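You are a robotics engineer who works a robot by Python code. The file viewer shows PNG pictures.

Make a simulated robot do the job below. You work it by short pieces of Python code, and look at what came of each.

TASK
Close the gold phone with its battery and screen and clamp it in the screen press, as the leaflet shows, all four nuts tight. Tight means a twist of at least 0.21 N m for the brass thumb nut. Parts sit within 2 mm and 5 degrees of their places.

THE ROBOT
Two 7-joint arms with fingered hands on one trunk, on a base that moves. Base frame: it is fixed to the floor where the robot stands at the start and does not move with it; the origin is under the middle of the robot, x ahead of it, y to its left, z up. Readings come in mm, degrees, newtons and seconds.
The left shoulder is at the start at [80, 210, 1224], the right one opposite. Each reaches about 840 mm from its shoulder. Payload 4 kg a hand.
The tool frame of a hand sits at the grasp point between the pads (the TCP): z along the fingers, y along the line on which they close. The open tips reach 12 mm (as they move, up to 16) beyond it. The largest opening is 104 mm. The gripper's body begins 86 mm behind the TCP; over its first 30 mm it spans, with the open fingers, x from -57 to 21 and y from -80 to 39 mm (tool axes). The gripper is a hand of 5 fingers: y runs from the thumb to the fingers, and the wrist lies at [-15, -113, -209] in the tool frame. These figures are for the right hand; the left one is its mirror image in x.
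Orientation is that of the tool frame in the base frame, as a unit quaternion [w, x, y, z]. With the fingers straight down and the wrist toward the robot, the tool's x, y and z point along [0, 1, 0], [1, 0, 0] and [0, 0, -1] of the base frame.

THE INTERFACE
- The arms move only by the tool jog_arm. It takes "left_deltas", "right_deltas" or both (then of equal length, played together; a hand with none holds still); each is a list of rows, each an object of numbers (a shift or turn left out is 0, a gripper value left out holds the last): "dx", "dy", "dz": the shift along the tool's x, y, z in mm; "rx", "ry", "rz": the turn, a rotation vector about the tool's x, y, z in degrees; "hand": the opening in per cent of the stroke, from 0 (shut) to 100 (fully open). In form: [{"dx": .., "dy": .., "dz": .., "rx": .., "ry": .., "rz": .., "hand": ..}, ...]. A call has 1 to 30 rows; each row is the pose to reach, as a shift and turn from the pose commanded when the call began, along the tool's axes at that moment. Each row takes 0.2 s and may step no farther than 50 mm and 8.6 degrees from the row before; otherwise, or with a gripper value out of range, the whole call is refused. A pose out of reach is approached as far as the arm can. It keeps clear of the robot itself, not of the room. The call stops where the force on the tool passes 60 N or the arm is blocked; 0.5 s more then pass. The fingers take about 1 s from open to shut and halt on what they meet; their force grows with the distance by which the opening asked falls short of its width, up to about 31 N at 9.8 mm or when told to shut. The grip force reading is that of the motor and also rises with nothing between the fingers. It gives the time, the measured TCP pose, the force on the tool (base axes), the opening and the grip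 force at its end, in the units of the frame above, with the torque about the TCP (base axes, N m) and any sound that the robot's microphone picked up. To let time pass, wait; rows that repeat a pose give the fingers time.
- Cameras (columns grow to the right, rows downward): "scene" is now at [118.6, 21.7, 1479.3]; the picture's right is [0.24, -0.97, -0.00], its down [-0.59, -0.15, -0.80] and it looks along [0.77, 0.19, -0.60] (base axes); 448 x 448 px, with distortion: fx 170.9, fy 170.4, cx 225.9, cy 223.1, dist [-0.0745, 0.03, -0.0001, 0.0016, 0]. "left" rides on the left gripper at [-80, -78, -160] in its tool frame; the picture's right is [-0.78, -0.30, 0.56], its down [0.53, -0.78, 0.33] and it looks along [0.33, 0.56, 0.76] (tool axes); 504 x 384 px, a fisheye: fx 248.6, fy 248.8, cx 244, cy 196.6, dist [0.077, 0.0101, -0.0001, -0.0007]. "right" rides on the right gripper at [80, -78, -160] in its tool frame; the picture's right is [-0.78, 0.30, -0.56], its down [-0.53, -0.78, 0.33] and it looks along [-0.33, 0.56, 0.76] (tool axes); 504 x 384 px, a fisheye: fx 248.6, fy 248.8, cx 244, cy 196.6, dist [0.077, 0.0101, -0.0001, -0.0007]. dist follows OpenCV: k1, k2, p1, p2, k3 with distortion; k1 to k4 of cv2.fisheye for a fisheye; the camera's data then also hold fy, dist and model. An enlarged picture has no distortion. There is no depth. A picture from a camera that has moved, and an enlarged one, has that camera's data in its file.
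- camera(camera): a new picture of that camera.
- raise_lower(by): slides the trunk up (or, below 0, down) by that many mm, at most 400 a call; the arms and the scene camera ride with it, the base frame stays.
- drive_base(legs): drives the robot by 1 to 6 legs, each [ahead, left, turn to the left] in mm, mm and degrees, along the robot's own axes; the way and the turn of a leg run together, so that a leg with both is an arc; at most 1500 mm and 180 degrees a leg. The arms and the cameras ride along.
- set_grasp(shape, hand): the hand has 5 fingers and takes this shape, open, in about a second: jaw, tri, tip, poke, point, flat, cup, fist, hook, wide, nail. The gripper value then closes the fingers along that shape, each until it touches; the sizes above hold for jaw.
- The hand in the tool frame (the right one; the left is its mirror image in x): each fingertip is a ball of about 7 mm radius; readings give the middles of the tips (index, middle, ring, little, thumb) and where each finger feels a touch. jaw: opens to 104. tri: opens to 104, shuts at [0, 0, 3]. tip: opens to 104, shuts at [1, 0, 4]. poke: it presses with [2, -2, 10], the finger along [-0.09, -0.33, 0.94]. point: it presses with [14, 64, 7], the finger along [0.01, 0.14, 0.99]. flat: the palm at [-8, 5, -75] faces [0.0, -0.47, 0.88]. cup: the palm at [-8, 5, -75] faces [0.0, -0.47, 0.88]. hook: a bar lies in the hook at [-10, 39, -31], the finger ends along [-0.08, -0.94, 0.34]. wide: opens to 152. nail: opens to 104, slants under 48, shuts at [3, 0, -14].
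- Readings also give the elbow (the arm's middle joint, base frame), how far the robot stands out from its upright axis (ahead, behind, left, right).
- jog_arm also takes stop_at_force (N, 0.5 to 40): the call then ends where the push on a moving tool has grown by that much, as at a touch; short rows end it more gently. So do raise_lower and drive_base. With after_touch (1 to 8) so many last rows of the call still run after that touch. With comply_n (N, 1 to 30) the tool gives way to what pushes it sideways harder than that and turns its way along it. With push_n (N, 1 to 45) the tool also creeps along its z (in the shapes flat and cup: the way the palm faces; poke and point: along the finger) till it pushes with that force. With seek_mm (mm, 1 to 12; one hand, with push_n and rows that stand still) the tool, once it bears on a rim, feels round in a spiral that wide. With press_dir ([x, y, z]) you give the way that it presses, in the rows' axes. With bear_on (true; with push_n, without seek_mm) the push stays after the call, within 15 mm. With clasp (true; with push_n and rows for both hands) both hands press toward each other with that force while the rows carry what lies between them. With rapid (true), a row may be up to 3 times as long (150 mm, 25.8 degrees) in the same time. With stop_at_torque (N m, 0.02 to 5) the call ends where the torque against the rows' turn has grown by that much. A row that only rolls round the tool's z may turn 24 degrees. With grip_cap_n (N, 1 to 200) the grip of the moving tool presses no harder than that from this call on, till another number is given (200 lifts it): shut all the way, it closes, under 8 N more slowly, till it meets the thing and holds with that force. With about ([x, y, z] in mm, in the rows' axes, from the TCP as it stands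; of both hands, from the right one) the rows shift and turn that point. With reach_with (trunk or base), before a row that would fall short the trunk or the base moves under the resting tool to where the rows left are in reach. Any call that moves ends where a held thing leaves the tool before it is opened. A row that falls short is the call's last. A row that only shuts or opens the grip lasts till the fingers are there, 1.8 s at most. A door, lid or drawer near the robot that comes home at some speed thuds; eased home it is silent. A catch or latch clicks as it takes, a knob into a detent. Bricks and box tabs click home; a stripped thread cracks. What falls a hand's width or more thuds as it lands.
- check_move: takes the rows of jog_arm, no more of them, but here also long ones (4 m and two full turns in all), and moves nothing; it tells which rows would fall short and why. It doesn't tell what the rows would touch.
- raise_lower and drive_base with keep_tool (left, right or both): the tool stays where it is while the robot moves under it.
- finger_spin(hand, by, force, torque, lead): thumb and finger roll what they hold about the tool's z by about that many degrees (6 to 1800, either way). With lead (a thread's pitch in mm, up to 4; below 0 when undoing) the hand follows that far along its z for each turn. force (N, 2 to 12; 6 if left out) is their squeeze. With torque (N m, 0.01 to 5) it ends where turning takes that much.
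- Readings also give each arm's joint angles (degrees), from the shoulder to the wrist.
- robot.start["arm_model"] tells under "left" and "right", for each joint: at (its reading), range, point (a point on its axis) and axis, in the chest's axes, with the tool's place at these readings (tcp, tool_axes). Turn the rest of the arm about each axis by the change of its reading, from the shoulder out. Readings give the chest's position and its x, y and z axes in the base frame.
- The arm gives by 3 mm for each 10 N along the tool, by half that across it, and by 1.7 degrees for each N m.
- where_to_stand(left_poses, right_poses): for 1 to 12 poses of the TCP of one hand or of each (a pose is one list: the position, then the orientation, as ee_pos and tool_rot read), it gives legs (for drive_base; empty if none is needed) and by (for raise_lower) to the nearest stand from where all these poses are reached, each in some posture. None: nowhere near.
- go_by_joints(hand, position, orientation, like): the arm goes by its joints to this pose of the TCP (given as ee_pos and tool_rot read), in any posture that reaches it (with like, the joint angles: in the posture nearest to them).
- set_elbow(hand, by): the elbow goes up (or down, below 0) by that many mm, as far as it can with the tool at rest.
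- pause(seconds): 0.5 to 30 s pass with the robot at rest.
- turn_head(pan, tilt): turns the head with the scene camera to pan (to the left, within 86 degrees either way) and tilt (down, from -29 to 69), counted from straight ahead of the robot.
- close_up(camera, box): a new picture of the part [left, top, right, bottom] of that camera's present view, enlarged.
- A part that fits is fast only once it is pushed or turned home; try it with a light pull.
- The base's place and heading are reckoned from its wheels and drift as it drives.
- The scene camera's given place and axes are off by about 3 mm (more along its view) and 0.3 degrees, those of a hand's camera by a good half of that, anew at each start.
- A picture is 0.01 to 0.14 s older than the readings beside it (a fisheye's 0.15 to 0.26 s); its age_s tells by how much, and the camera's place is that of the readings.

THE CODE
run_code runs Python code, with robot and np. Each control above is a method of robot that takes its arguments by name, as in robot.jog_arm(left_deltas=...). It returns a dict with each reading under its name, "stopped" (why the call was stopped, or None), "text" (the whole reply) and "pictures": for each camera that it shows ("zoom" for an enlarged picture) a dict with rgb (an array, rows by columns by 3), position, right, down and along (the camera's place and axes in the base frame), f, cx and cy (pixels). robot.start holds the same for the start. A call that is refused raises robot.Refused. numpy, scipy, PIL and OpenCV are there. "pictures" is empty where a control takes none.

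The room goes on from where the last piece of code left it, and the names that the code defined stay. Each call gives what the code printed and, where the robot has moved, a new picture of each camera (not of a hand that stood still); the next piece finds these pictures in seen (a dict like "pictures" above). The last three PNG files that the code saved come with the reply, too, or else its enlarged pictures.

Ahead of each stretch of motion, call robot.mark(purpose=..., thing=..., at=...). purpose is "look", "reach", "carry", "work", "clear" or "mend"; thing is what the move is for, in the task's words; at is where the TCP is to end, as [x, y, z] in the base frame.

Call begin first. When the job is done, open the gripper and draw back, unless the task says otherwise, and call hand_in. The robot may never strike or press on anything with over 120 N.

Request:
begin()

```text
The code runs in /workdir/runs/start0.
time_s: 0.0
left_ee_pos: [542.2, 290.0, 1104.4]
left_tool_rot: [-0.001, 0.707, 0.707, -0.001]
left_force: [0.1, 0.4, 0.2]
left_wrist_torque: [-0.01, 0.0, -0.02]
left_finger_gap: 103.8
left_grasp_force: 0.0
left_shape: jaw
left_fingertips: [[-5.5, 58.7, 3.4], [11.2, 59.0, 3.7], [27.6, 59.9, 0.1], [42.8, 56.6, -18.8], [0.4, -59.3, 2.4]]
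left_joint angles: [19.1, 56.0, -4.9, 96.7, 14.5, -115.4, -4.4]
left_elbow: [302.1, 290.8, 1039.2]
right_ee_pos: [514.7, -198.2, 1065.4]
right_tool_rot: [-0.001, 0.707, 0.707, -0.001]
right_force: [-0.5, -0.3, 0.7]
right_wrist_torque: [0.01, 0.01, -0.01]
right_finger_gap: 103.6
right_grasp_force: 0.1
right_shape: jaw
right_fingertips: [[6.2, 58.1, 3.1], [-10.4, 58.5, 4.3], [-27.6, 59.3, 0.6], [-42.9, 57.1, -18.8], [-0.2, -58.6, 2.1]]
right_joint angles: [8.8, 45.8, -10.1, 107.7, 7.6, -115.5, 6.3]
right_elbow: [278.9, -244.0, 1002.0]
trunk travel left (down, up): [-599.0, 241.0]
robot x, y, heading: [3.5, -1.4, 0.1]
stands out: [618.0, 270.0, 353.0, 295.0]
chest position: [3.4, 1.1, 1224.2]
chest axes: [[1.0, 0.0, -0.0029], [0.0, 1.0, -0.0003], [0.0029, 0.0003, 1.0]]
head pan, tilt: [14.1, 37.0]
at 0 s; pictures: scene, right, left
```

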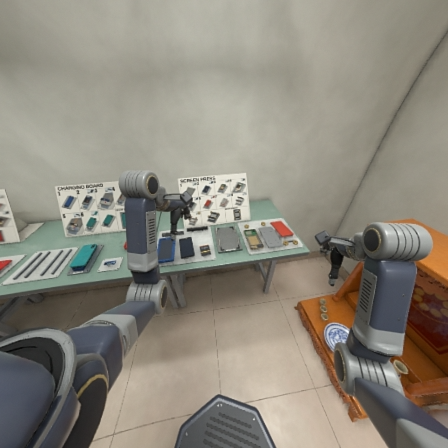

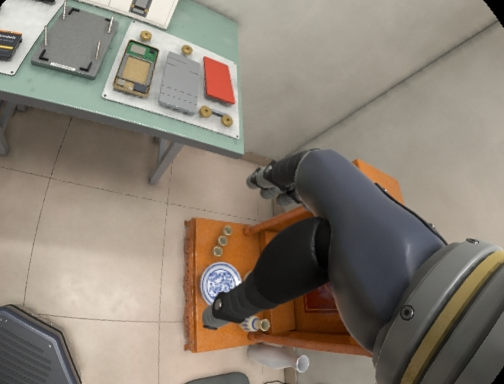

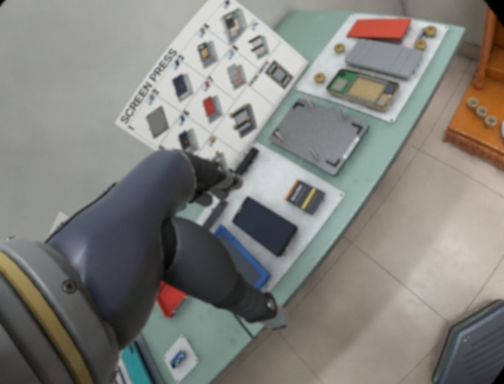

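```python
from PIL import Image
import os
print(robot.start.keys())
print(robot.start['arm_model'])
def save(p,name,scale=1):
    im=Image.fromarray(p['rgb'])
    if scale!=1: im=im.resize((int(im.width*scale),int(im.height*scale)),Image.LANCZOS)
    im.save(name)
r=robot.close_up(camera='scene',box=[175,165,255,230])
print(r['text'])
z=r['pictures']['zoom']; print({k:(v if k!='rgb' else v.shape) for k,v in z.items()})
save(z,'a.png')
r=robot.close_up(camera='scene',box=[150,205,310,275])
save(r['pictures']['zoom'],'b.png')
r=robot.close_up(camera='left',box=[110,0,320,170])
save(r['pictures']['zoom'],'c.png')
```

```text
dict_keys(['stopped', 'text', 'time_s', 'left_ee_pos', 'left_tool_rot', 'left_force', 'left_wrist_torque', 'left_finger_gap', 'left_grasp_force', 'left_shape', 'left_fingertips', 'left_joint angles', 'left_elbow', 'right_ee_pos', 'right_tool_rot', 'right_force', 'right_wrist_torque', 'right_finger_gap', 'right_grasp_force', 'right_shape', 'right_fingertips', 'right_joint angles', 'right_elbow', 'trunk travel left (down, up)', 'robot x, y, heading', 'stands out', 'chest position', 'chest axes', 'head pan, tilt', 'pictures', 'arm_model'])
{'left': {'at': [19.14, 56.02, -4.93, 96.66, 14.52, -115.4, -4.4], 'range': [[-107.0, 107.0], [-66.0, 124.0], [-147.0, 147.0], [2.0, 147.0], [-164.0, 164.0], [-115.0, 115.0], [-172.0, 172.0]], 'point': [[76.2, 209.6, 70.4], [76.4, 209.7, 0.4], [147.1, 234.1, -49.7], [300.9, 289.3, -183.1], [327.9, 290.2, -88.9], [421.1, 304.3, 92.0], [463.5, 304.3, 36.3]], 'axis': [[-0.0029, -0.0003, 1.0], [0.3279, -0.9447, 0.0007], [-0.785, -0.2721, 0.5566], [0.2816, -0.9569, -0.0706], [-0.457, -0.069, -0.8868], [0.0611, -0.9971, 0.0461], [-0.6056, -0.0003, 0.7958]], 'slides': [False, False, False, False, False, False, False], 'tcp': [535.6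, 289.4, -116.7], 'tool_axes': [[0.0, 1.0, 0.0003], [1.0, 0.0, 0.0047], [0.0047, 0.0003, -1.0]]}, 'right': {'at': [8.81, 45.83, -10.08, 107.66, 7.56, -115.46, 6.25], 'range': [[-107.0, 107.0], [-66.0, 124.0], [-147.0, 147.0], [2.0, 147.0], [-164.0, 164.0], [-115.0, 115.0], [-172.0, 172.0]], 'point': [[76.2, -210.4, 70.3], [76.4, -210.3, 0.3], [140.4, -220.2, -62.3], [275.6, -244.6, -222.3], [301.4, -233.5, -128.3], [394.0, -213.6, 52.3], [436.4, -213.5, -3.4]], 'axis': [[0.0029, 0.0003, -1.0], [-0.1531, -0.9882, -0.0007], [0.7109, -0.1097, -0.6947], [-0.0306, -0.9917, 0.1252], [0.4538, 0.0978, 0.8857], [0.0868, -0.9941, 0.0653], [0.6056, 0.0006, -0.7958]], 'slides': [False, False, False, False, False, False, False], 'tcp': [508.4, -198.4, -156.3], 'tool_axes': [[-0.0001, 1.0, 0.0007], [1.0, 0.0001, 0.0047], [0.0047, 0.0007, -1.0]]}}
5.52 times; it has an f, cx and cy of its own
{'position': array([ 118.6,   21.7, 1479.3]), 'right': array([ 2.443e-01, -9.697e-01, -4.000e-04]), 'down': array([-0.5862, -0.1473, -0.7966]), 'along': array([ 0.7724,  0.1948, -0.6045]), 'f': 944.2, 'cx': 285.7, 'cy': 368.0, 'age_s': 0.037, 'rgb': (448, 448, 3)}
at 0 s; pictures: a.png, b.png, c.png
```

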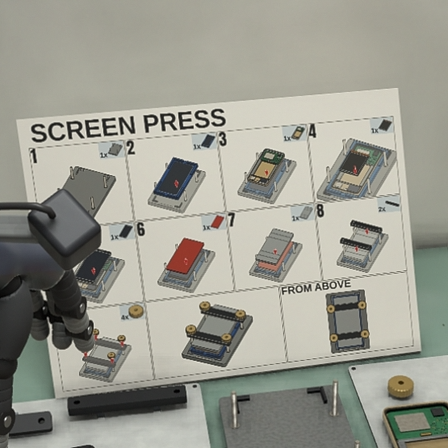

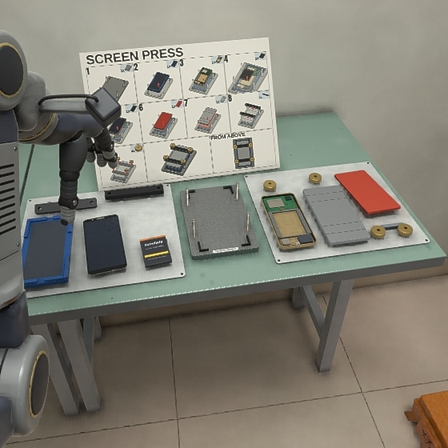

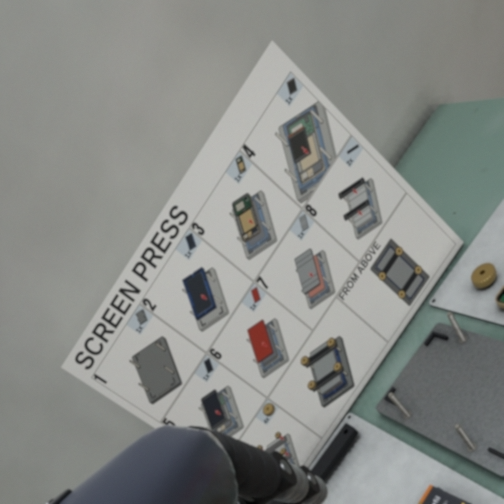

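```python
import cv2, pickle
def ray(p,u,v):
    fx=p['f']; fy=p.get('fy',fx)
    if 'dist' in p and p['dist'] is not None:
        K=np.array([[fx,0,p['cx']],[0,fy,p['cy']],[0,0,1.]])
        pt=np.array([[[u,v]]],float)
        if 'fish' in str(p.get('model')):
            x,y=cv2.fisheye.undistortPoints(pt,K,np.array(p['dist'],float))[0,0]
        else:
            x,y=cv2.undistortPoints(pt,K,np.array(p['dist'],float))[0,0]
    else:
        x=(u-p['cx'])/fx; y=(v-p['cy'])/fy
    d=p['along']+x*p['right']+y*p['down']
    return np.array(p['position'],float), d/np.linalg.norm(d)
def onz(p,u,v,z):
    o,d=ray(p,u,v); return o+d*(z-o[2])/d[2]
def tri(*obs):
    A=np.zeros((3,3)); b=np.zeros(3); R=[ray(*o) for o in obs]
    for o,d in R:
        M=np.eye(3)-np.outer(d,d); A+=M; b+=M@o
    X=np.linalg.solve(A,b)
    return X,[round(float(np.linalg.norm(np.cross(X-o,d))),2) for o,d in R]
def proj(p,X):
    X=np.atleast_2d(np.array(X,float))-p['position']
    c=np.stack([X@p['right'],X@p['down'],X@p['along']],1)
    fx=p['f']; fy=p.get('fy',fx)
    K=np.array([[fx,0,p['cx']],[0,fy,p['cy']],[0,0,1.]])
    if 'dist' in p and p['dist'] is not None:
        if 'fish' in str(p.get('model')):
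            return cv2.fisheye.projectPoints(c[None],np.zeros(3),np.zeros(3),K,np.array(p['dist'],float))[0][0]
        return cv2.projectPoints(c,np.zeros(3),np.zeros(3),K,np.array(p['dist'],float))[0][:,0]
    return np.stack([c[:,0]/c[:,2]*fx+p['cx'],c[:,1]/c[:,2]*fy+p['cy']],1)
def cu(cam,box,name=None,scale=2):
    z=robot.close_up(camera=cam,box=[int(b) for b in box])['pictures']['zoom']
    if name: save(z,name,scale)
    return z
for k,p in robot.start['pictures'].items(): print(k,{a:b for a,b in p.items() if a!='rgb'})
s1=cu('scene',[215,200,305,270],'a.png')
r1=cu('right',[20,0,250,160],'b.png')
l1=cu('left',[180,100,380,300],'c.png')
for z in (s1,r1,l1): print({a:(b if a!='rgb' else b.shape) for a,b in z.items()})
```

```text
scene {'position': array([ 118.6,   21.7, 1479.3]), 'right': array([ 2.443e-01, -9.697e-01, -4.000e-04]), 'down': array([-0.5862, -0.1473, -0.7966]), 'along': array([ 0.7724,  0.1948, -0.6045]), 'f': 170.9, 'cx': 225.9, 'cy': 223.1, 'fy': 170.4, 'dist': array([-0.0745,  0.03  , -0.0001,  0.0016,  0.    ]), 'model': 'radial', 'age_s': 0.037}
right {'position': array([ 437. , -118.3, 1225.8]), 'right': array([ 0.2973, -0.7762,  0.556 ]), 'down': array([-0.777 , -0.535 , -0.3314]), 'along': array([ 0.5548, -0.3335, -0.7623]), 'f': 248.6, 'cx': 244.0, 'cy': 196.6, 'fy': 248.8, 'dist': array([ 0.077 ,  0.0101, -0.0001, -0.0007]), 'model': 'fisheye', 'age_s': 0.174}
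left {'position': array([ 465.2,  211.1, 1262.8]), 'right': array([-0.2956, -0.7767, -0.5561]), 'down': array([-0.7777,  0.5338, -0.3321]), 'along': array([ 0.5547,  0.3342, -0.7619]), 'f': 248.6, 'cx': 244.0, 'cy': 196.6, 'fy': 248.8, 'dist': array([ 0.077 ,  0.0101, -0.0001, -0.0007]), 'model': 'fisheye', 'age_s': 0.208}
{'position': array([ 118.6,   21.7, 1479.3]), 'right': array([ 2.443e-01, -9.697e-01, -4.000e-04]), 'down': array([-0.5862, -0.1473, -0.7966]), 'along': array([ 0.7724,  0.1948, -0.6045]), 'f': 837.4, 'cx': 53.6, 'cy': 164.0, 'age_s': 0.037, 'rgb': (448, 448, 3)}
{'position': array([ 437. , -118.3, 1225.8]), 'right': array([ 0.2973, -0.7762,  0.556 ]), 'down': array([-0.777 , -0.535 , -0.3314]), 'along': array([ 0.5548, -0.3335, -0.7623]), 'f': 346.0, 'cx': 493.8, 'cy': 494.1, 'age_s': 0.174, 'rgb': (504, 504, 3)}
{'position': array([ 465.2,  211.1, 1262.8]), 'right': array([-0.2956, -0.7767, -0.5561]), 'down': array([-0.7777,  0.5338, -0.3321]), 'along': array([ 0.5547,  0.3342, -0.7619]), 'f': 553.0, 'cx': 155.6, 'cy': 242.3, 'age_s': 0.208, 'rgb': (504, 504, 3)}
at 0 s; pictures: a.png, b.png, c.png
```

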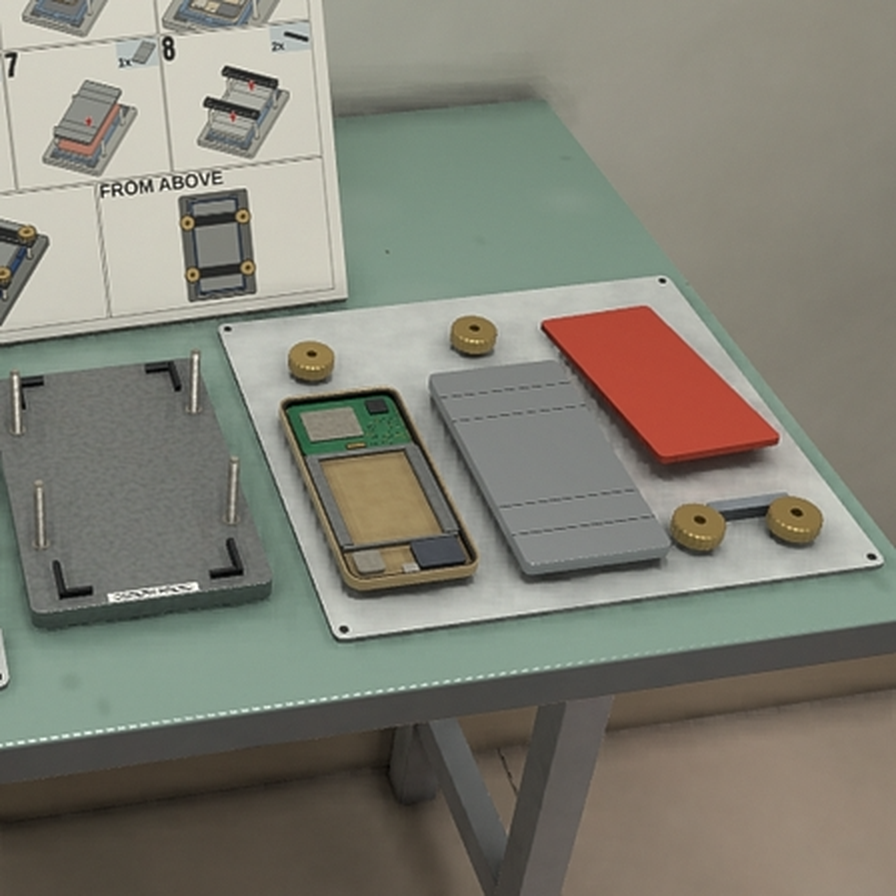

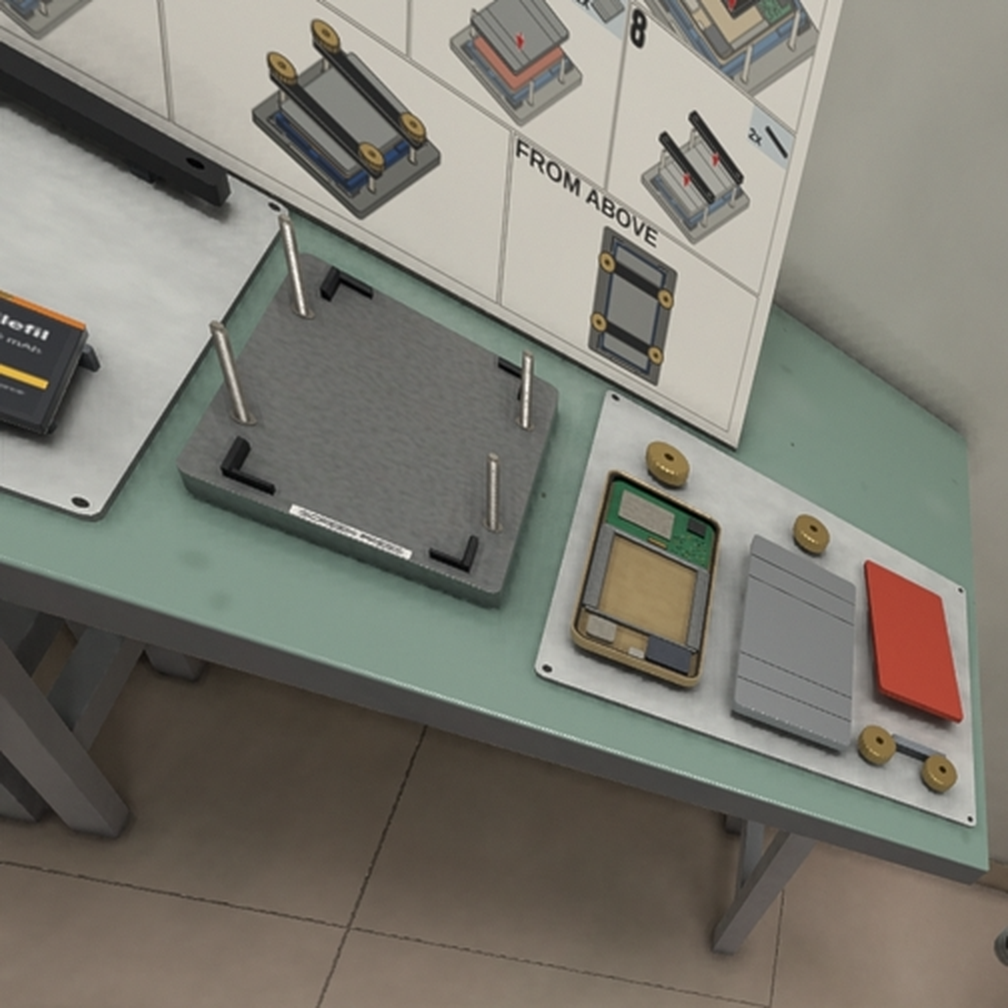

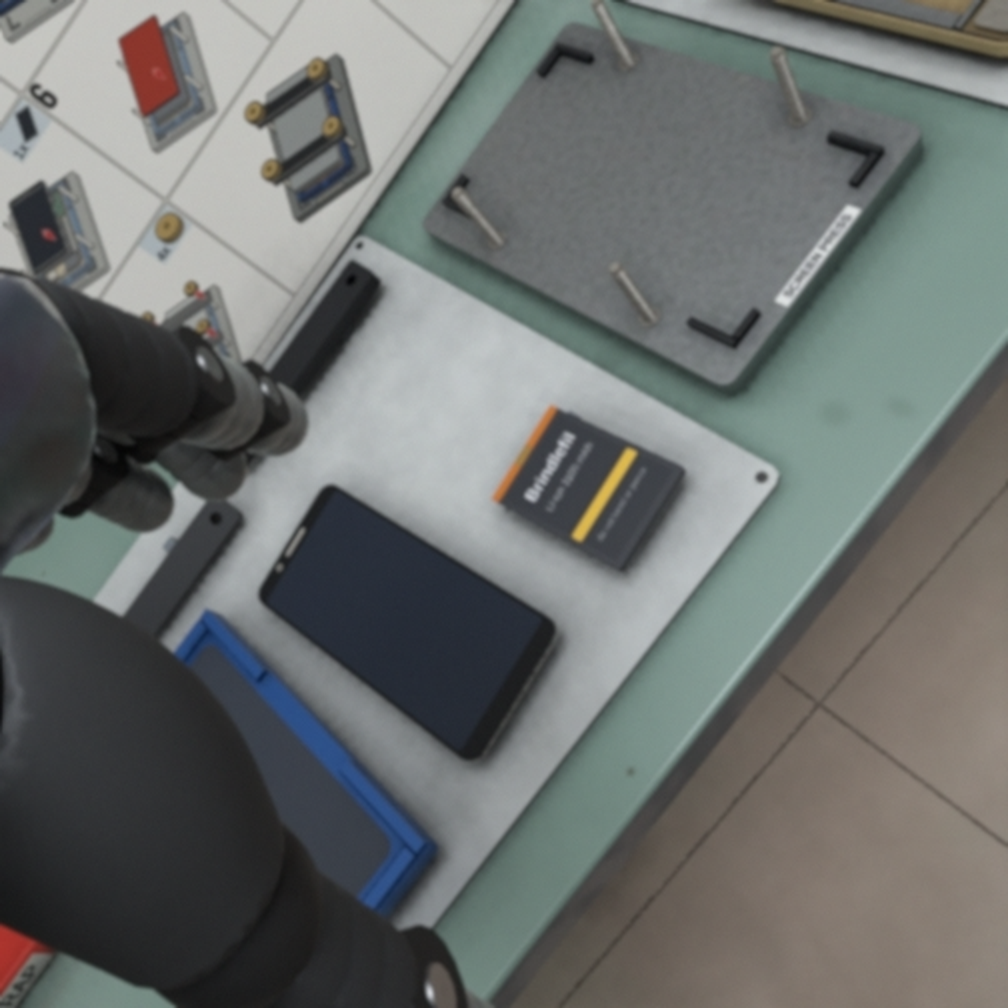

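```python
def h(u,v,s=2): return ((u+0.5)/s-0.5,(v+0.5)/s-0.5)
for n,a,b in [('FL',(343,629),(546,668)),('FR',(871,556),(970,818)),('BL',(227,328),(615,398)),('BR',(662,280),(960,590))]:
    print(n,tri((s1,*h(*a)),(r1,*h(*b))))
for n,a,b in [('LFR',(761,477),(80,502)),('LBR',(360,244),(274,206))]:
    print(n,tri((l1,*h(*a)),(r1,*h(*b))))
for n,a,b,c in [('pFL',(40,484),(217,324),(616,266)),('pBL',(15,375),(286,218),(456,190)),('pFR',(233,459),(493,456),(777,51)),('pBR',(195,352),(528,354),(597,3))]:
    print(n,tri((s1,*h(*a)),(r1,*h(*b)),(l1,*h(*c))))
s2=cu('scene',[180,170,255,230],'a.png',2)
l2=cu('left',[150,0,310,160],'b.png')
s3=cu('scene',[60,150,448,448],'c.png',2)
```

```text
FL (array([735.28238196,  50.65836235, 825.49962652]), [2.37, 2.37])
FR (array([ 861.49821448, -223.7130889 ,  823.47566713]), [2.28, 2.28])
BL (array([974.15206505, 157.57068708, 827.49962207]), [2.11, 2.11])
BR (array([1081.46502295, -113.62879743,  837.59929791]), [1.59, 1.59])
LFR (array([660.95300433, 217.49736464, 827.26412113]), [1.05, 1.05])
LBR (array([898.96795963, 322.73246915, 829.71504917]), [1.56, 1.56])
pFL (array([747.03897302, 217.44105189, 881.36908281]), [3.14, 3.07, 0.29])
pBL (array([835.21747525, 257.18138061, 880.30096027]), [4.37, 3.57, 0.82])
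pFR (array([791.02098092, 121.65278519, 880.71666956]), [2.3, 3.12, 0.84])
pBR (array([878.28473025, 160.82488934, 880.02930004]), [2.2, 3.34, 1.23])
at 0 s; pictures: a.png, b.png, c.png
```

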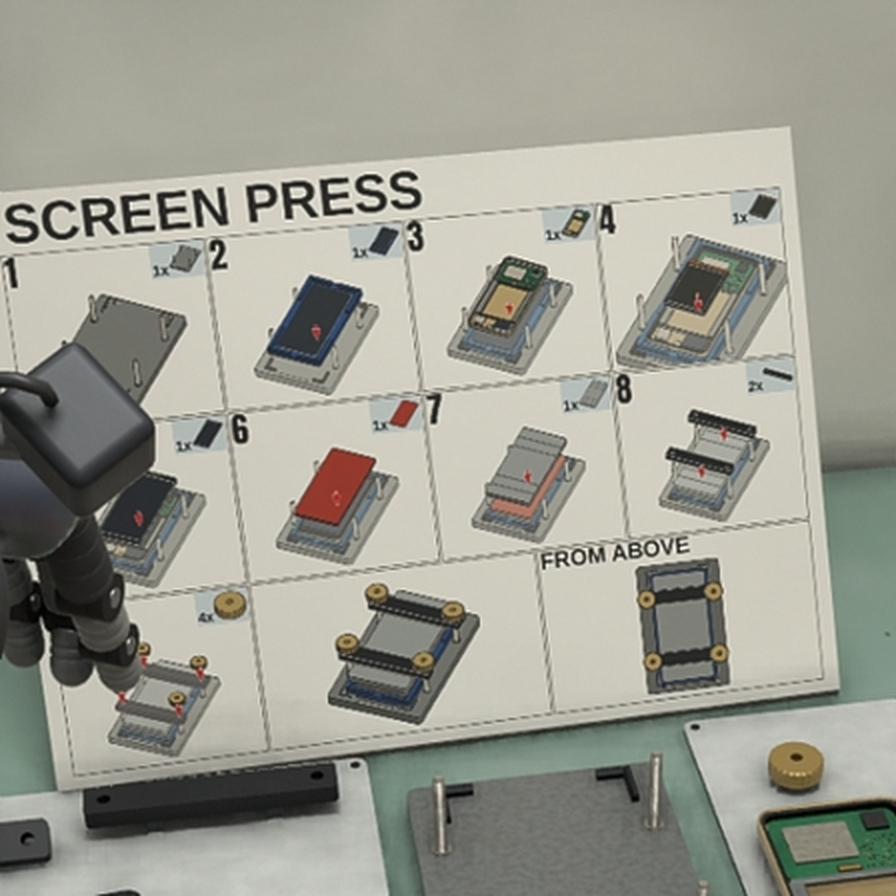

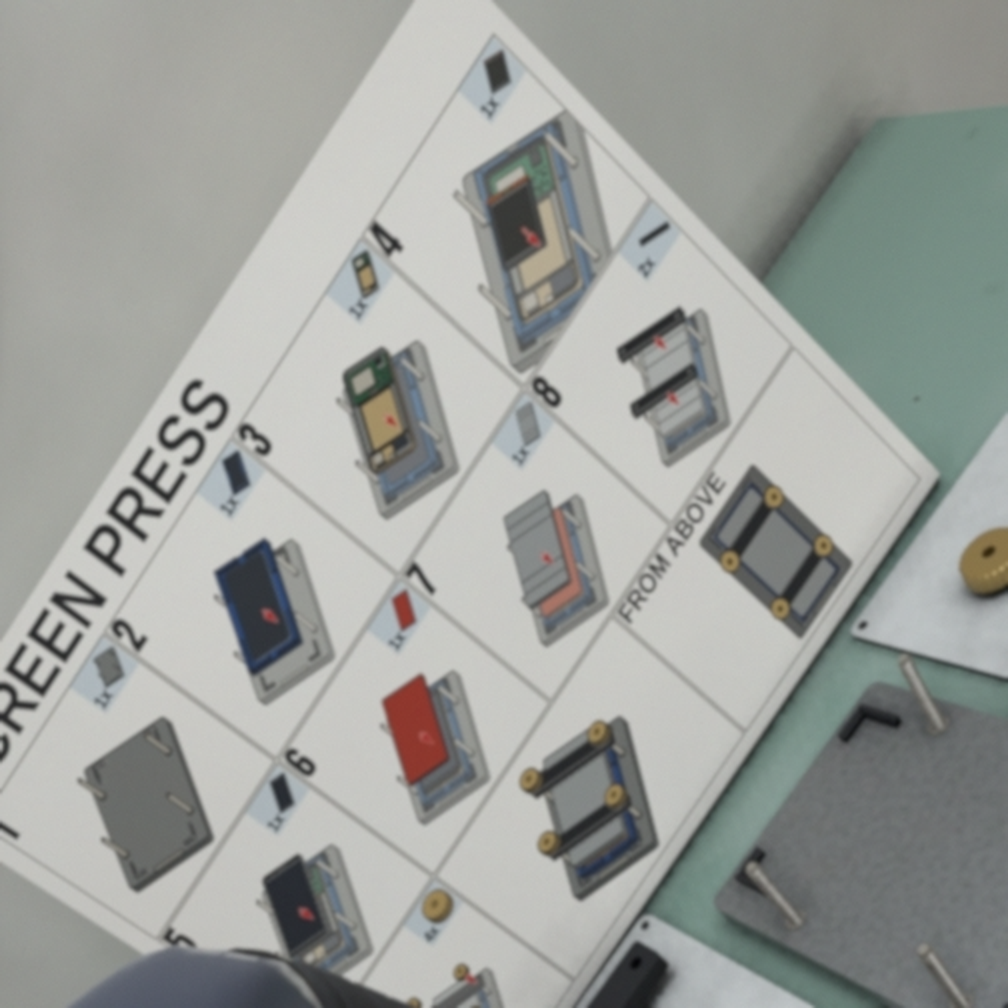

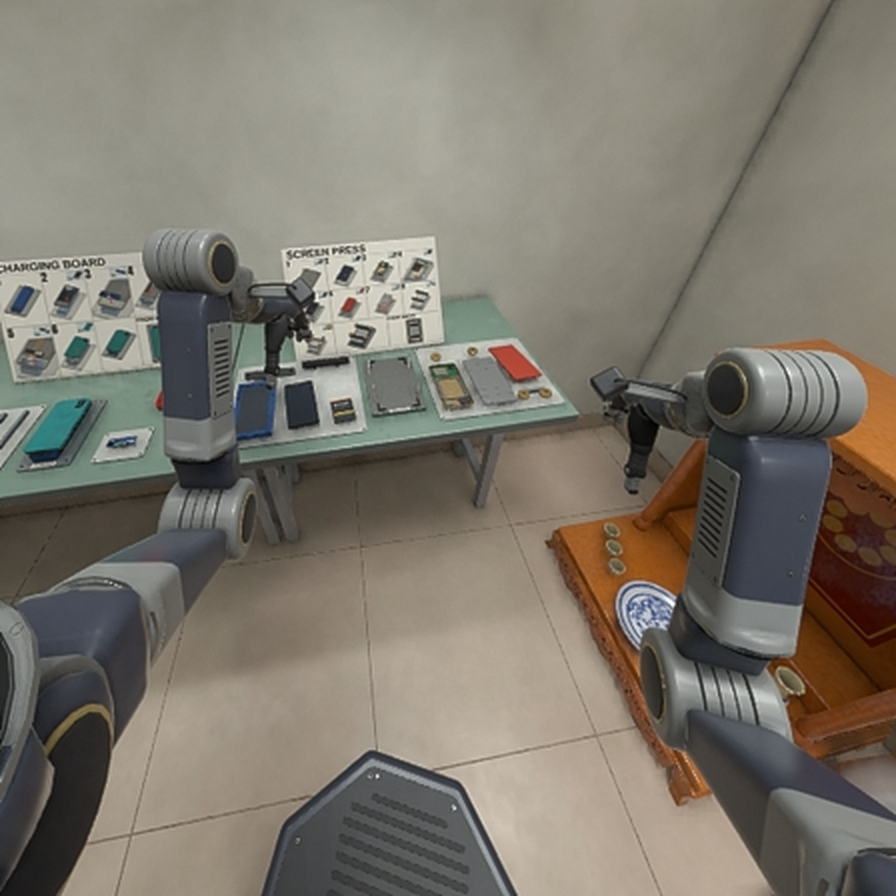

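```python
from scipy.spatial.transform import Rotation as Rot
from scipy.optimize import least_squares
np.set_printoptions(precision=2,suppress=True,linewidth=150)
print('edge',onz(s3,*h(578,415),825),onz(s3,*h(250,462),825),onz(s3,*h(0,497),825))
for z in (0,60,120): print('shrine',z,onz(s3,*h(550,540),z),onz(s3,*h(680,803),z))
print('leg',onz(s3,*h(480,507),0),onz(s3,*h(292,540),0))
for z in (150,250,350):print('base tip',onz(s3,*h(372,752),z),onz(s3,*h(285,820),z),onz(s3,*h(468,790),z))
rp=robot.start['pictures']['right']; sp=robot.start['pictures']['scene']
print(tri((rp,186,222),(s3,*h(550,540))))
print(tri((rp,186,350),(s3,*h(680,803))))
AM=robot.start['arm_model']
def fk(hand,q):
    m=AM[hand]; R=np.eye(3); t=np.zeros(3); pts=[]
    for i in range(7):
        a=np.array(m['axis'][i]); a/=np.linalg.norm(a); p=np.array(m['point'][i])
        pts.append(R@p+t)
        Ri=Rot.from_rotvec(a*np.radians(q[i]-m['at'][i])).as_matrix()
        t=R@(p-Ri@p)+t; R=R@Ri
    return R@np.array(m['tcp'])+t, R@np.array(m['tool_axes']).T, np.array(pts)
def ik(hand,P,Rm,q0):
    m=AM[hand]; lo,hi=np.array(m['range']).T
    def f(q):
        p,R,_=fk(hand,q)
        return np.r_[p-P,200*Rot.from_matrix(R@Rm.T).as_rotvec(),0.02*(q-q0)]
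    s=least_squares(f,np.clip(q0,lo+1,hi-1),bounds=(lo,hi))
    return s.x,np.linalg.norm(s.fun[:6])
def Rdown(yaw):
    # yaw: direction of tool y in the horizontal plane (deg)
    c,s=np.cos(np.radians(yaw)),np.sin(np.radians(yaw))
    y=np.array([c,s,0]); z=np.array([0,0,-1.]); return np.stack([np.cross(y,z),y,z],1)
for D in (450,520):
  for hand,sg in (('left',1),('right',-1)):
    for (u,v,yaw) in [(0,330,-90),(0,140,-90),(0,0,-90),(110,320,0),(110,170,0),(48,0,0),(-48,-52,0),(-48,-52,-45)]:
        q,e=ik(hand,np.array([D+u,sg*v,850-1224.]),Rdown(sg*yaw),np.array(AM[hand]['at']))
        print(D,hand,u,v,yaw,q.round(0),round(e,1),fk(hand,q)[2][3].round(0))
```

```text
edge [ 818.8  -252.39  825.  ] [516.23 417.44 825.  ] [330.53 833.18 825.  ]
shrine 0 [ 977.78 -402.34   -0.  ] [ 366.73 -664.49    0.  ]
shrine 60 [ 942.93 -385.14   60.  ] [ 356.67 -636.65   60.  ]
shrine 120 [ 908.08 -367.94  120.  ] [ 346.61 -608.82  120.  ]
leg [1050.79 -130.77    0.  ] [733.51 568.04   0.  ]
base tip [248.53  99.09 150.  ] [102.48 255.68 150.  ] [ 244.45 -130.91  150.  ]
base tip [238.76  93.27 250.  ] [103.69 238.08 250.  ] [ 234.98 -119.43  250.  ]
base tip [228.99  87.45 350.  ] [104.9  220.48 350.  ] [ 225.51 -107.95  350.  ]
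(array([ 933.32, -375.34,   79.66]), [4.54, 4.54])
(array([ 368.91, -666.72,  -12.42]), [3.22, 3.22])
450 left 0 330 -90 [  40.   38.  -16.   66.   47. -115. -103.] 0.0 [ 203.  323. -248.]
450 left 0 140 -90 [  15.   26.  -13.   83.   45. -106.  -81.] 0.0 [ 186.  245. -277.]
450 left 0 0 -90 [ -1.  28. -19.  80.  44. -92. -64.] 0.0 [ 203.  214. -272.]
450 left 110 320 0 [ 22.  26.  -5.  83.  13. -73. -17.] 0.0 [ 180.  254. -278.]
450 left 110 170 0 [  8.  23. -15.  87.   1. -73.   8.] 0.0 [ 174.  228. -284.]
450 left 48 0 0 [-11.  23. -28.  89. -12. -80.  39.] 0.0 [ 178.  199. -282.]
450 left -48 -52 0 [-19.  17. -37.  98. -20. -90.  53.] 0.0 [ 150.  198. -291.]
450 left -48 -52 -45 [ -7.  12. -31. 101.  10. -75.  -5.] 0.0 [ 126.  214. -296.]
450 right 0 330 -90 [  40.   38.  -16.   66.   47. -115. -103.] 0.0 [ 202. -323. -248.]
450 right 0 140 -90 [  14.   26.  -11.   83.   44. -106.  -81.] 0.0 [ 187. -242. -278.]
450 right 0 0 -90 [ -2.  28. -17.  80.  43. -92. -64.] 0.0 [ 202. -211. -273.]
450 right 110 320 0 [ 22.  26.  -4.  83.  13. -73. -17.] 0.0 [ 181. -253. -278.]
450 right 110 170 0 [  7.  23. -14.  87.   1. -73.   8.] 0.0 [ 174. -227. -284.]
450 right 48 0 0 [-12.  23. -27.  89. -13. -80.  38.] 0.0 [ 177. -198. -283.]
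450 right -48 -52 0 [-20.  17. -35.  98. -20. -90.  52.] 0.0 [ 148. -196. -291.]
450 right -48 -52 -45 [ -9.  12. -29. 101.  10. -75.  -5.] 0.0 [ 125. -213. -296.]
520 left 0 330 -90 [  29.   50.   -5.   44.   39. -109. -108.] 0.0 [ 265.  317. -207.]
520 left 0 140 -90 [  11.   39.  -10.   63.   44. -101.  -84.] 0.0 [ 246.  245. -246.]
520 left 0 0 -90 [ -5.  40. -12.  61.  43. -89. -71.] 0.0 [ 256.  198. -240.]
520 left 110 320 0 [ 19.  38.  -6.  64.  13. -66. -15.] 0.0 [ 236.  268. -248.]
520 left 110 170 0 [  5.  35. -14.  69.   3. -67.   9.] 0.0 [ 233.  228. -256.]
520 left 48 0 0 [-13.  33. -23.  74.  -8. -74.  36.] 0.0 [ 225.  185. -260.]
520 left -48 -52 0 [-18.  25. -31.  87. -15. -84.  48.] 0.0 [ 188.  184. -277.]
520 left -48 -52 -45 [ -8.  23. -26.  88.  17. -73.  -9.] 0.0 [ 180.  204. -282.]
520 right 0 330 -90 [  29.   50.   -4.   44.   38. -109. -108.] 0.0 [ 266. -316. -208.]
520 right 0 140 -90 [  10.   39.   -8.   63.   43. -101.  -85.] 0.0 [ 246. -243. -246.]
520 right 0 0 -90 [ -6.  40. -11.  61.  43. -89. -71.] 0.0 [ 256. -195. -241.]
520 right 110 320 0 [ 19.  38.  -6.  64.  13. -66. -15.] 0.0 [ 236. -268. -248.]
520 right 110 170 0 [  5.  35. -13.  69.   3. -67.   9.] 0.0 [ 233. -228. -256.]
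520 right 48 0 0 [-13.  33. -23.  74.  -9. -74.  36.] 0.0 [ 225. -184. -260.]
520 right -48 -52 0 [-19.  25. -30.  86. -15. -84.  48.] 0.0 [ 187. -182. -278.]
520 right -48 -52 -45 [ -9.  23. -25.  88.  16. -73.  -9.] 0.0 [ 179. -203. -282.]
at 0 s; pictures: none, as the robot has not moved
```

```python
robot.mark(purpose='reach',thing='screen press on the bench',at=[742,474,1104])
r=robot.drive_base(legs=[[355,-87,24.1]])
print(r['text'])
r=robot.turn_head(pan=0,tilt=55)
print(r['text'])
```

```text
time_s: 2.8
left_ee_pos: [717.0, 490.7, 1104.1]
left_tool_rot: [0.001, 0.53, 0.848, 0.0]
left_force: [0.4, -0.1, 0.0]
left_wrist_torque: [-0.03, -0.02, 0.0]
left_finger_gap: 103.8
left_grasp_force: 0.0
left_shape: jaw
left_fingertips: [[-5.5, 58.7, 3.4], [11.2, 59.0, 3.7], [27.6, 59.9, 0.1], [42.8, 56.6, -18.8], [0.4, -59.3, 2.4]]
left_joint angles: [19.2, 56.0, -4.9, 96.8, 14.6, -115.6, -4.4]
left_elbow: [504.9, 387.1, 1039.1]
right_ee_pos: [904.4, 40.0, 1064.7]
right_tool_rot: [0.0, 0.531, 0.848, 0.0]
right_force: [-0.2, 0.3, 0.0]
right_wrist_torque: [0.0, 0.04, -0.02]
right_finger_gap: 103.6
right_grasp_force: 0.1
right_shape: jaw
right_fingertips: [[6.2, 58.1, 3.1], [-10.4, 58.5, 4.3], [-27.6, 59.3, 0.6], [-42.9, 57.1, -18.8], [-0.2, -58.6, 2.1]]
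right_joint angles: [8.8, 45.9, -10.1, 107.8, 7.6, -115.7, 6.3]
right_elbow: [714.7, -104.0, 1000.1]
trunk travel left (down, up): [-599.0, 241.0]
robot x, y, heading: [359.4, -4.2, 25.6]
stands out: [615.0, 270.0, 353.0, 294.0]
chest position: [357.9, -3.9, 1225.0]
chest axes: [[0.8995, 0.4369, -0.0012], [-0.4369, 0.8995, -0.0006], [0.0008, 0.0011, 1.0]]
head pan, tilt: [14.1, 37.0]
time_s: 4.0
left_ee_pos: [718.1, 492.3, 1105.0]
left_tool_rot: [0.0, 0.53, 0.848, 0.0]
left_force: [0.5, -0.8, -0.5]
left_wrist_torque: [0.03, 0.04, 0.01]
left_finger_gap: 103.8
left_grasp_force: 0.1
left_shape: jaw
left_fingertips: [[-5.5, 58.7, 3.4], [11.2, 59.0, 3.7], [27.6, 59.9, 0.1], [42.8, 56.6, -18.8], [0.4, -59.3, 2.4]]
left_joint angles: [19.2, 56.1, -4.9, 96.6, 14.6, -115.5, -4.4]
left_elbow: [503.1, 388.8, 1040.0]
right_ee_pos: [906.4, 41.4, 1065.1]
right_tool_rot: [-0.001, 0.531, 0.848, -0.001]
right_force: [-0.2, -0.2, -0.2]
right_wrist_torque: [-0.01, 0.04, 0.0]
right_finger_gap: 103.6
right_grasp_force: 0.0
right_shape: jaw
right_fingertips: [[6.2, 58.1, 3.1], [-10.4, 58.5, 4.3], [-27.6, 59.3, 0.6], [-42.9, 57.1, -18.8], [-0.2, -58.6, 2.1]]
right_joint angles: [8.8, 45.9, -10.1, 107.6, 7.5, -115.5, 6.3]
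right_elbow: [716.7, -101.6, 1000.1]
trunk travel left (down, up): [-599.0, 241.0]
robot x, y, heading: [359.6, -4.2, 25.6]
stands out: [618.0, 270.0, 353.0, 295.0]
chest position: [361.9, -3.2, 1224.4]
chest axes: [[0.8995, 0.4368, -0.0028], [-0.4368, 0.8995, -0.0003], [0.0024, 0.0015, 1.0]]
head pan, tilt: [0.1, 55.0]
at 4 s; pictures: scene, right, left
```

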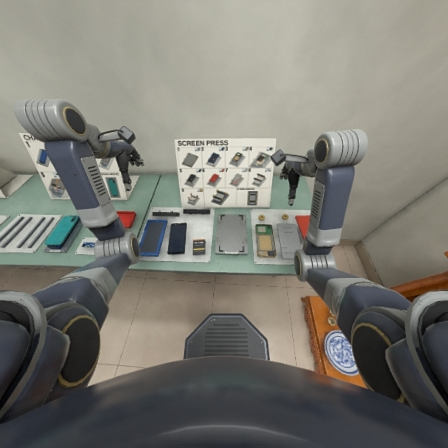

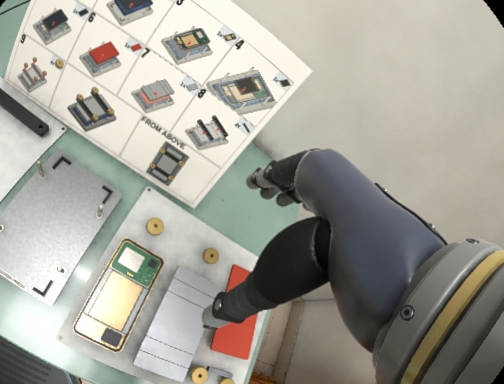

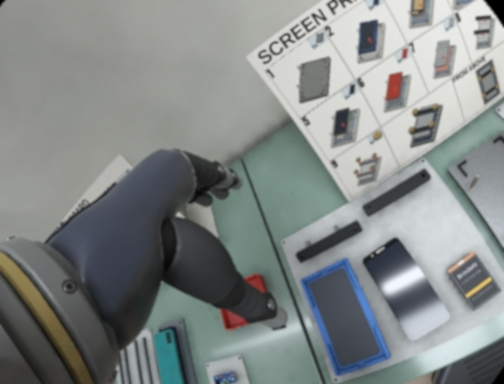

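```python
st=r
P0=dict(seen)
a=cu('scene',[170,135,245,210],'a.png',2.4)
a=cu('scene',[208,135,283,210],'b.png',2.4)
a=cu('right',[160,20,300,160],'c.png',2)
```

```text
at 4 s; pictures: a.png, b.png, c.png
```

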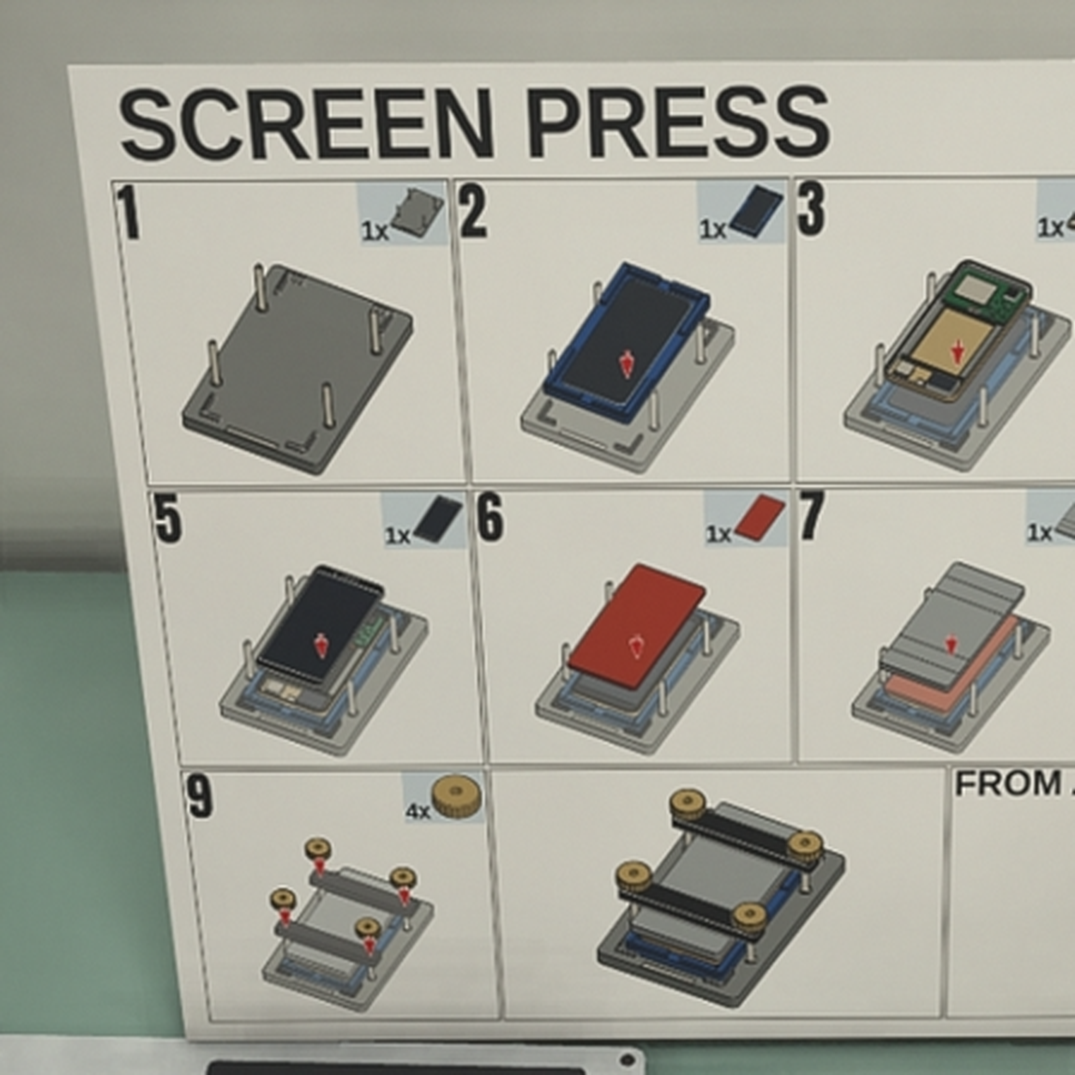

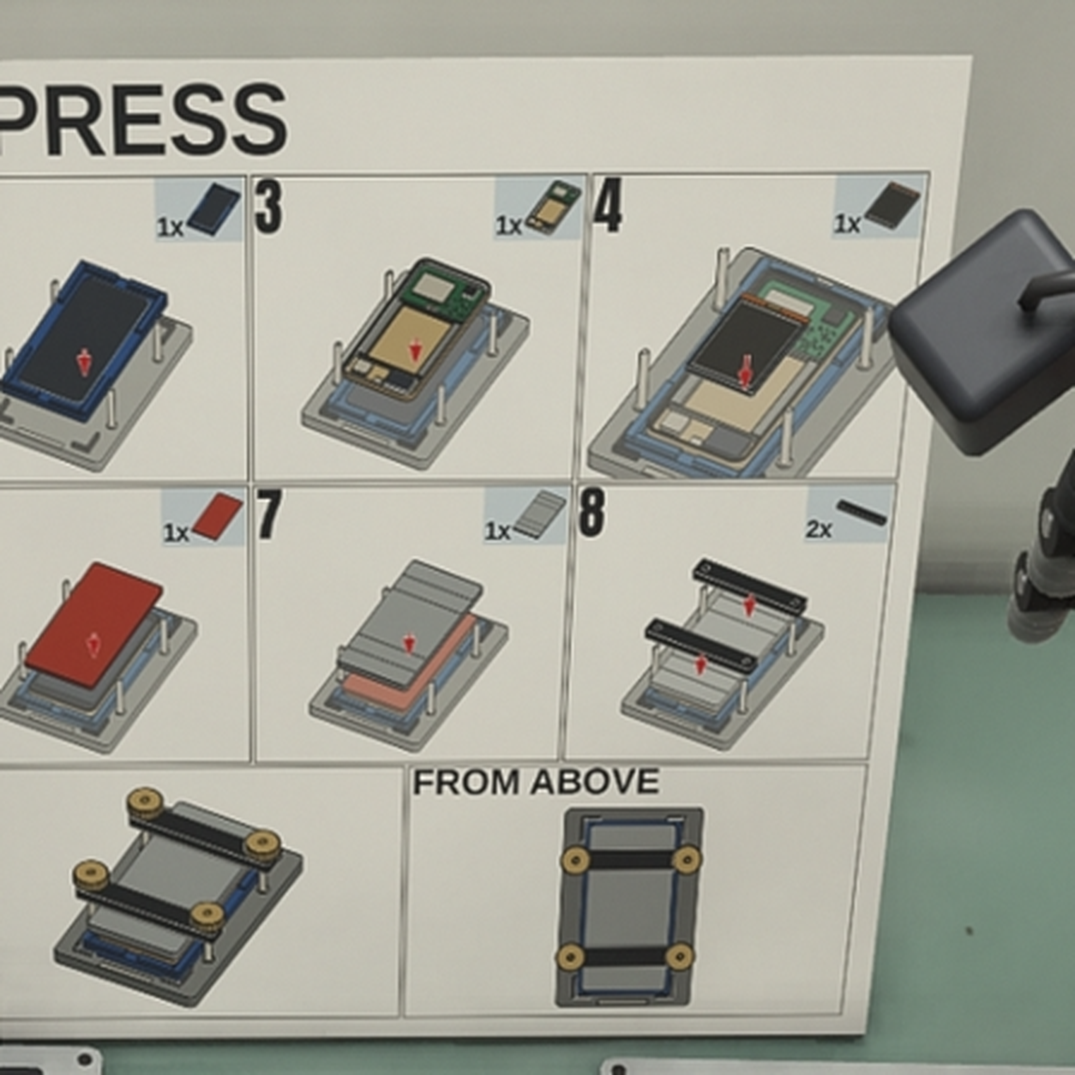

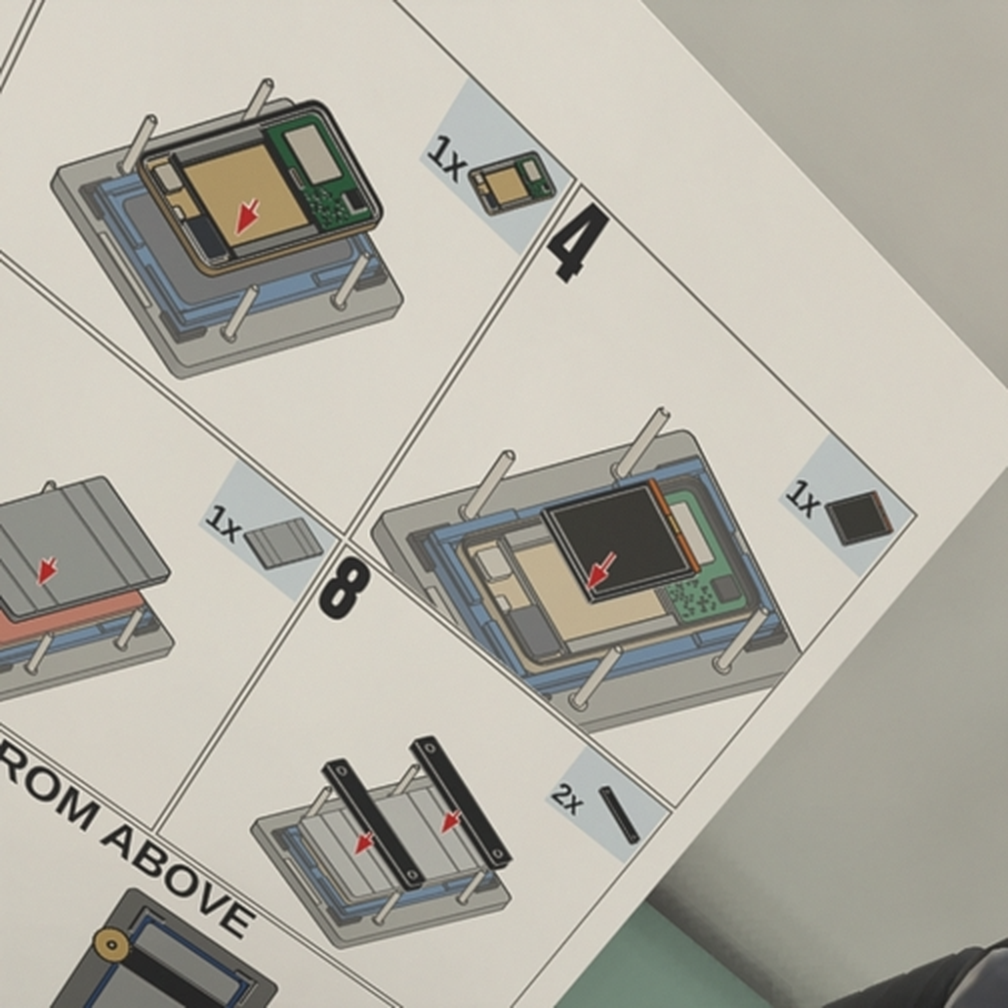

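```python
sA=cu('scene',[135,195,210,270],'a.png',2.5)
sB=cu('scene',[195,195,270,270],'b.png',2.5)
sC=cu('scene',[245,195,320,270],'c.png',2.5)
```

```text
at 4 s; pictures: a.png, b.png, c.png
```

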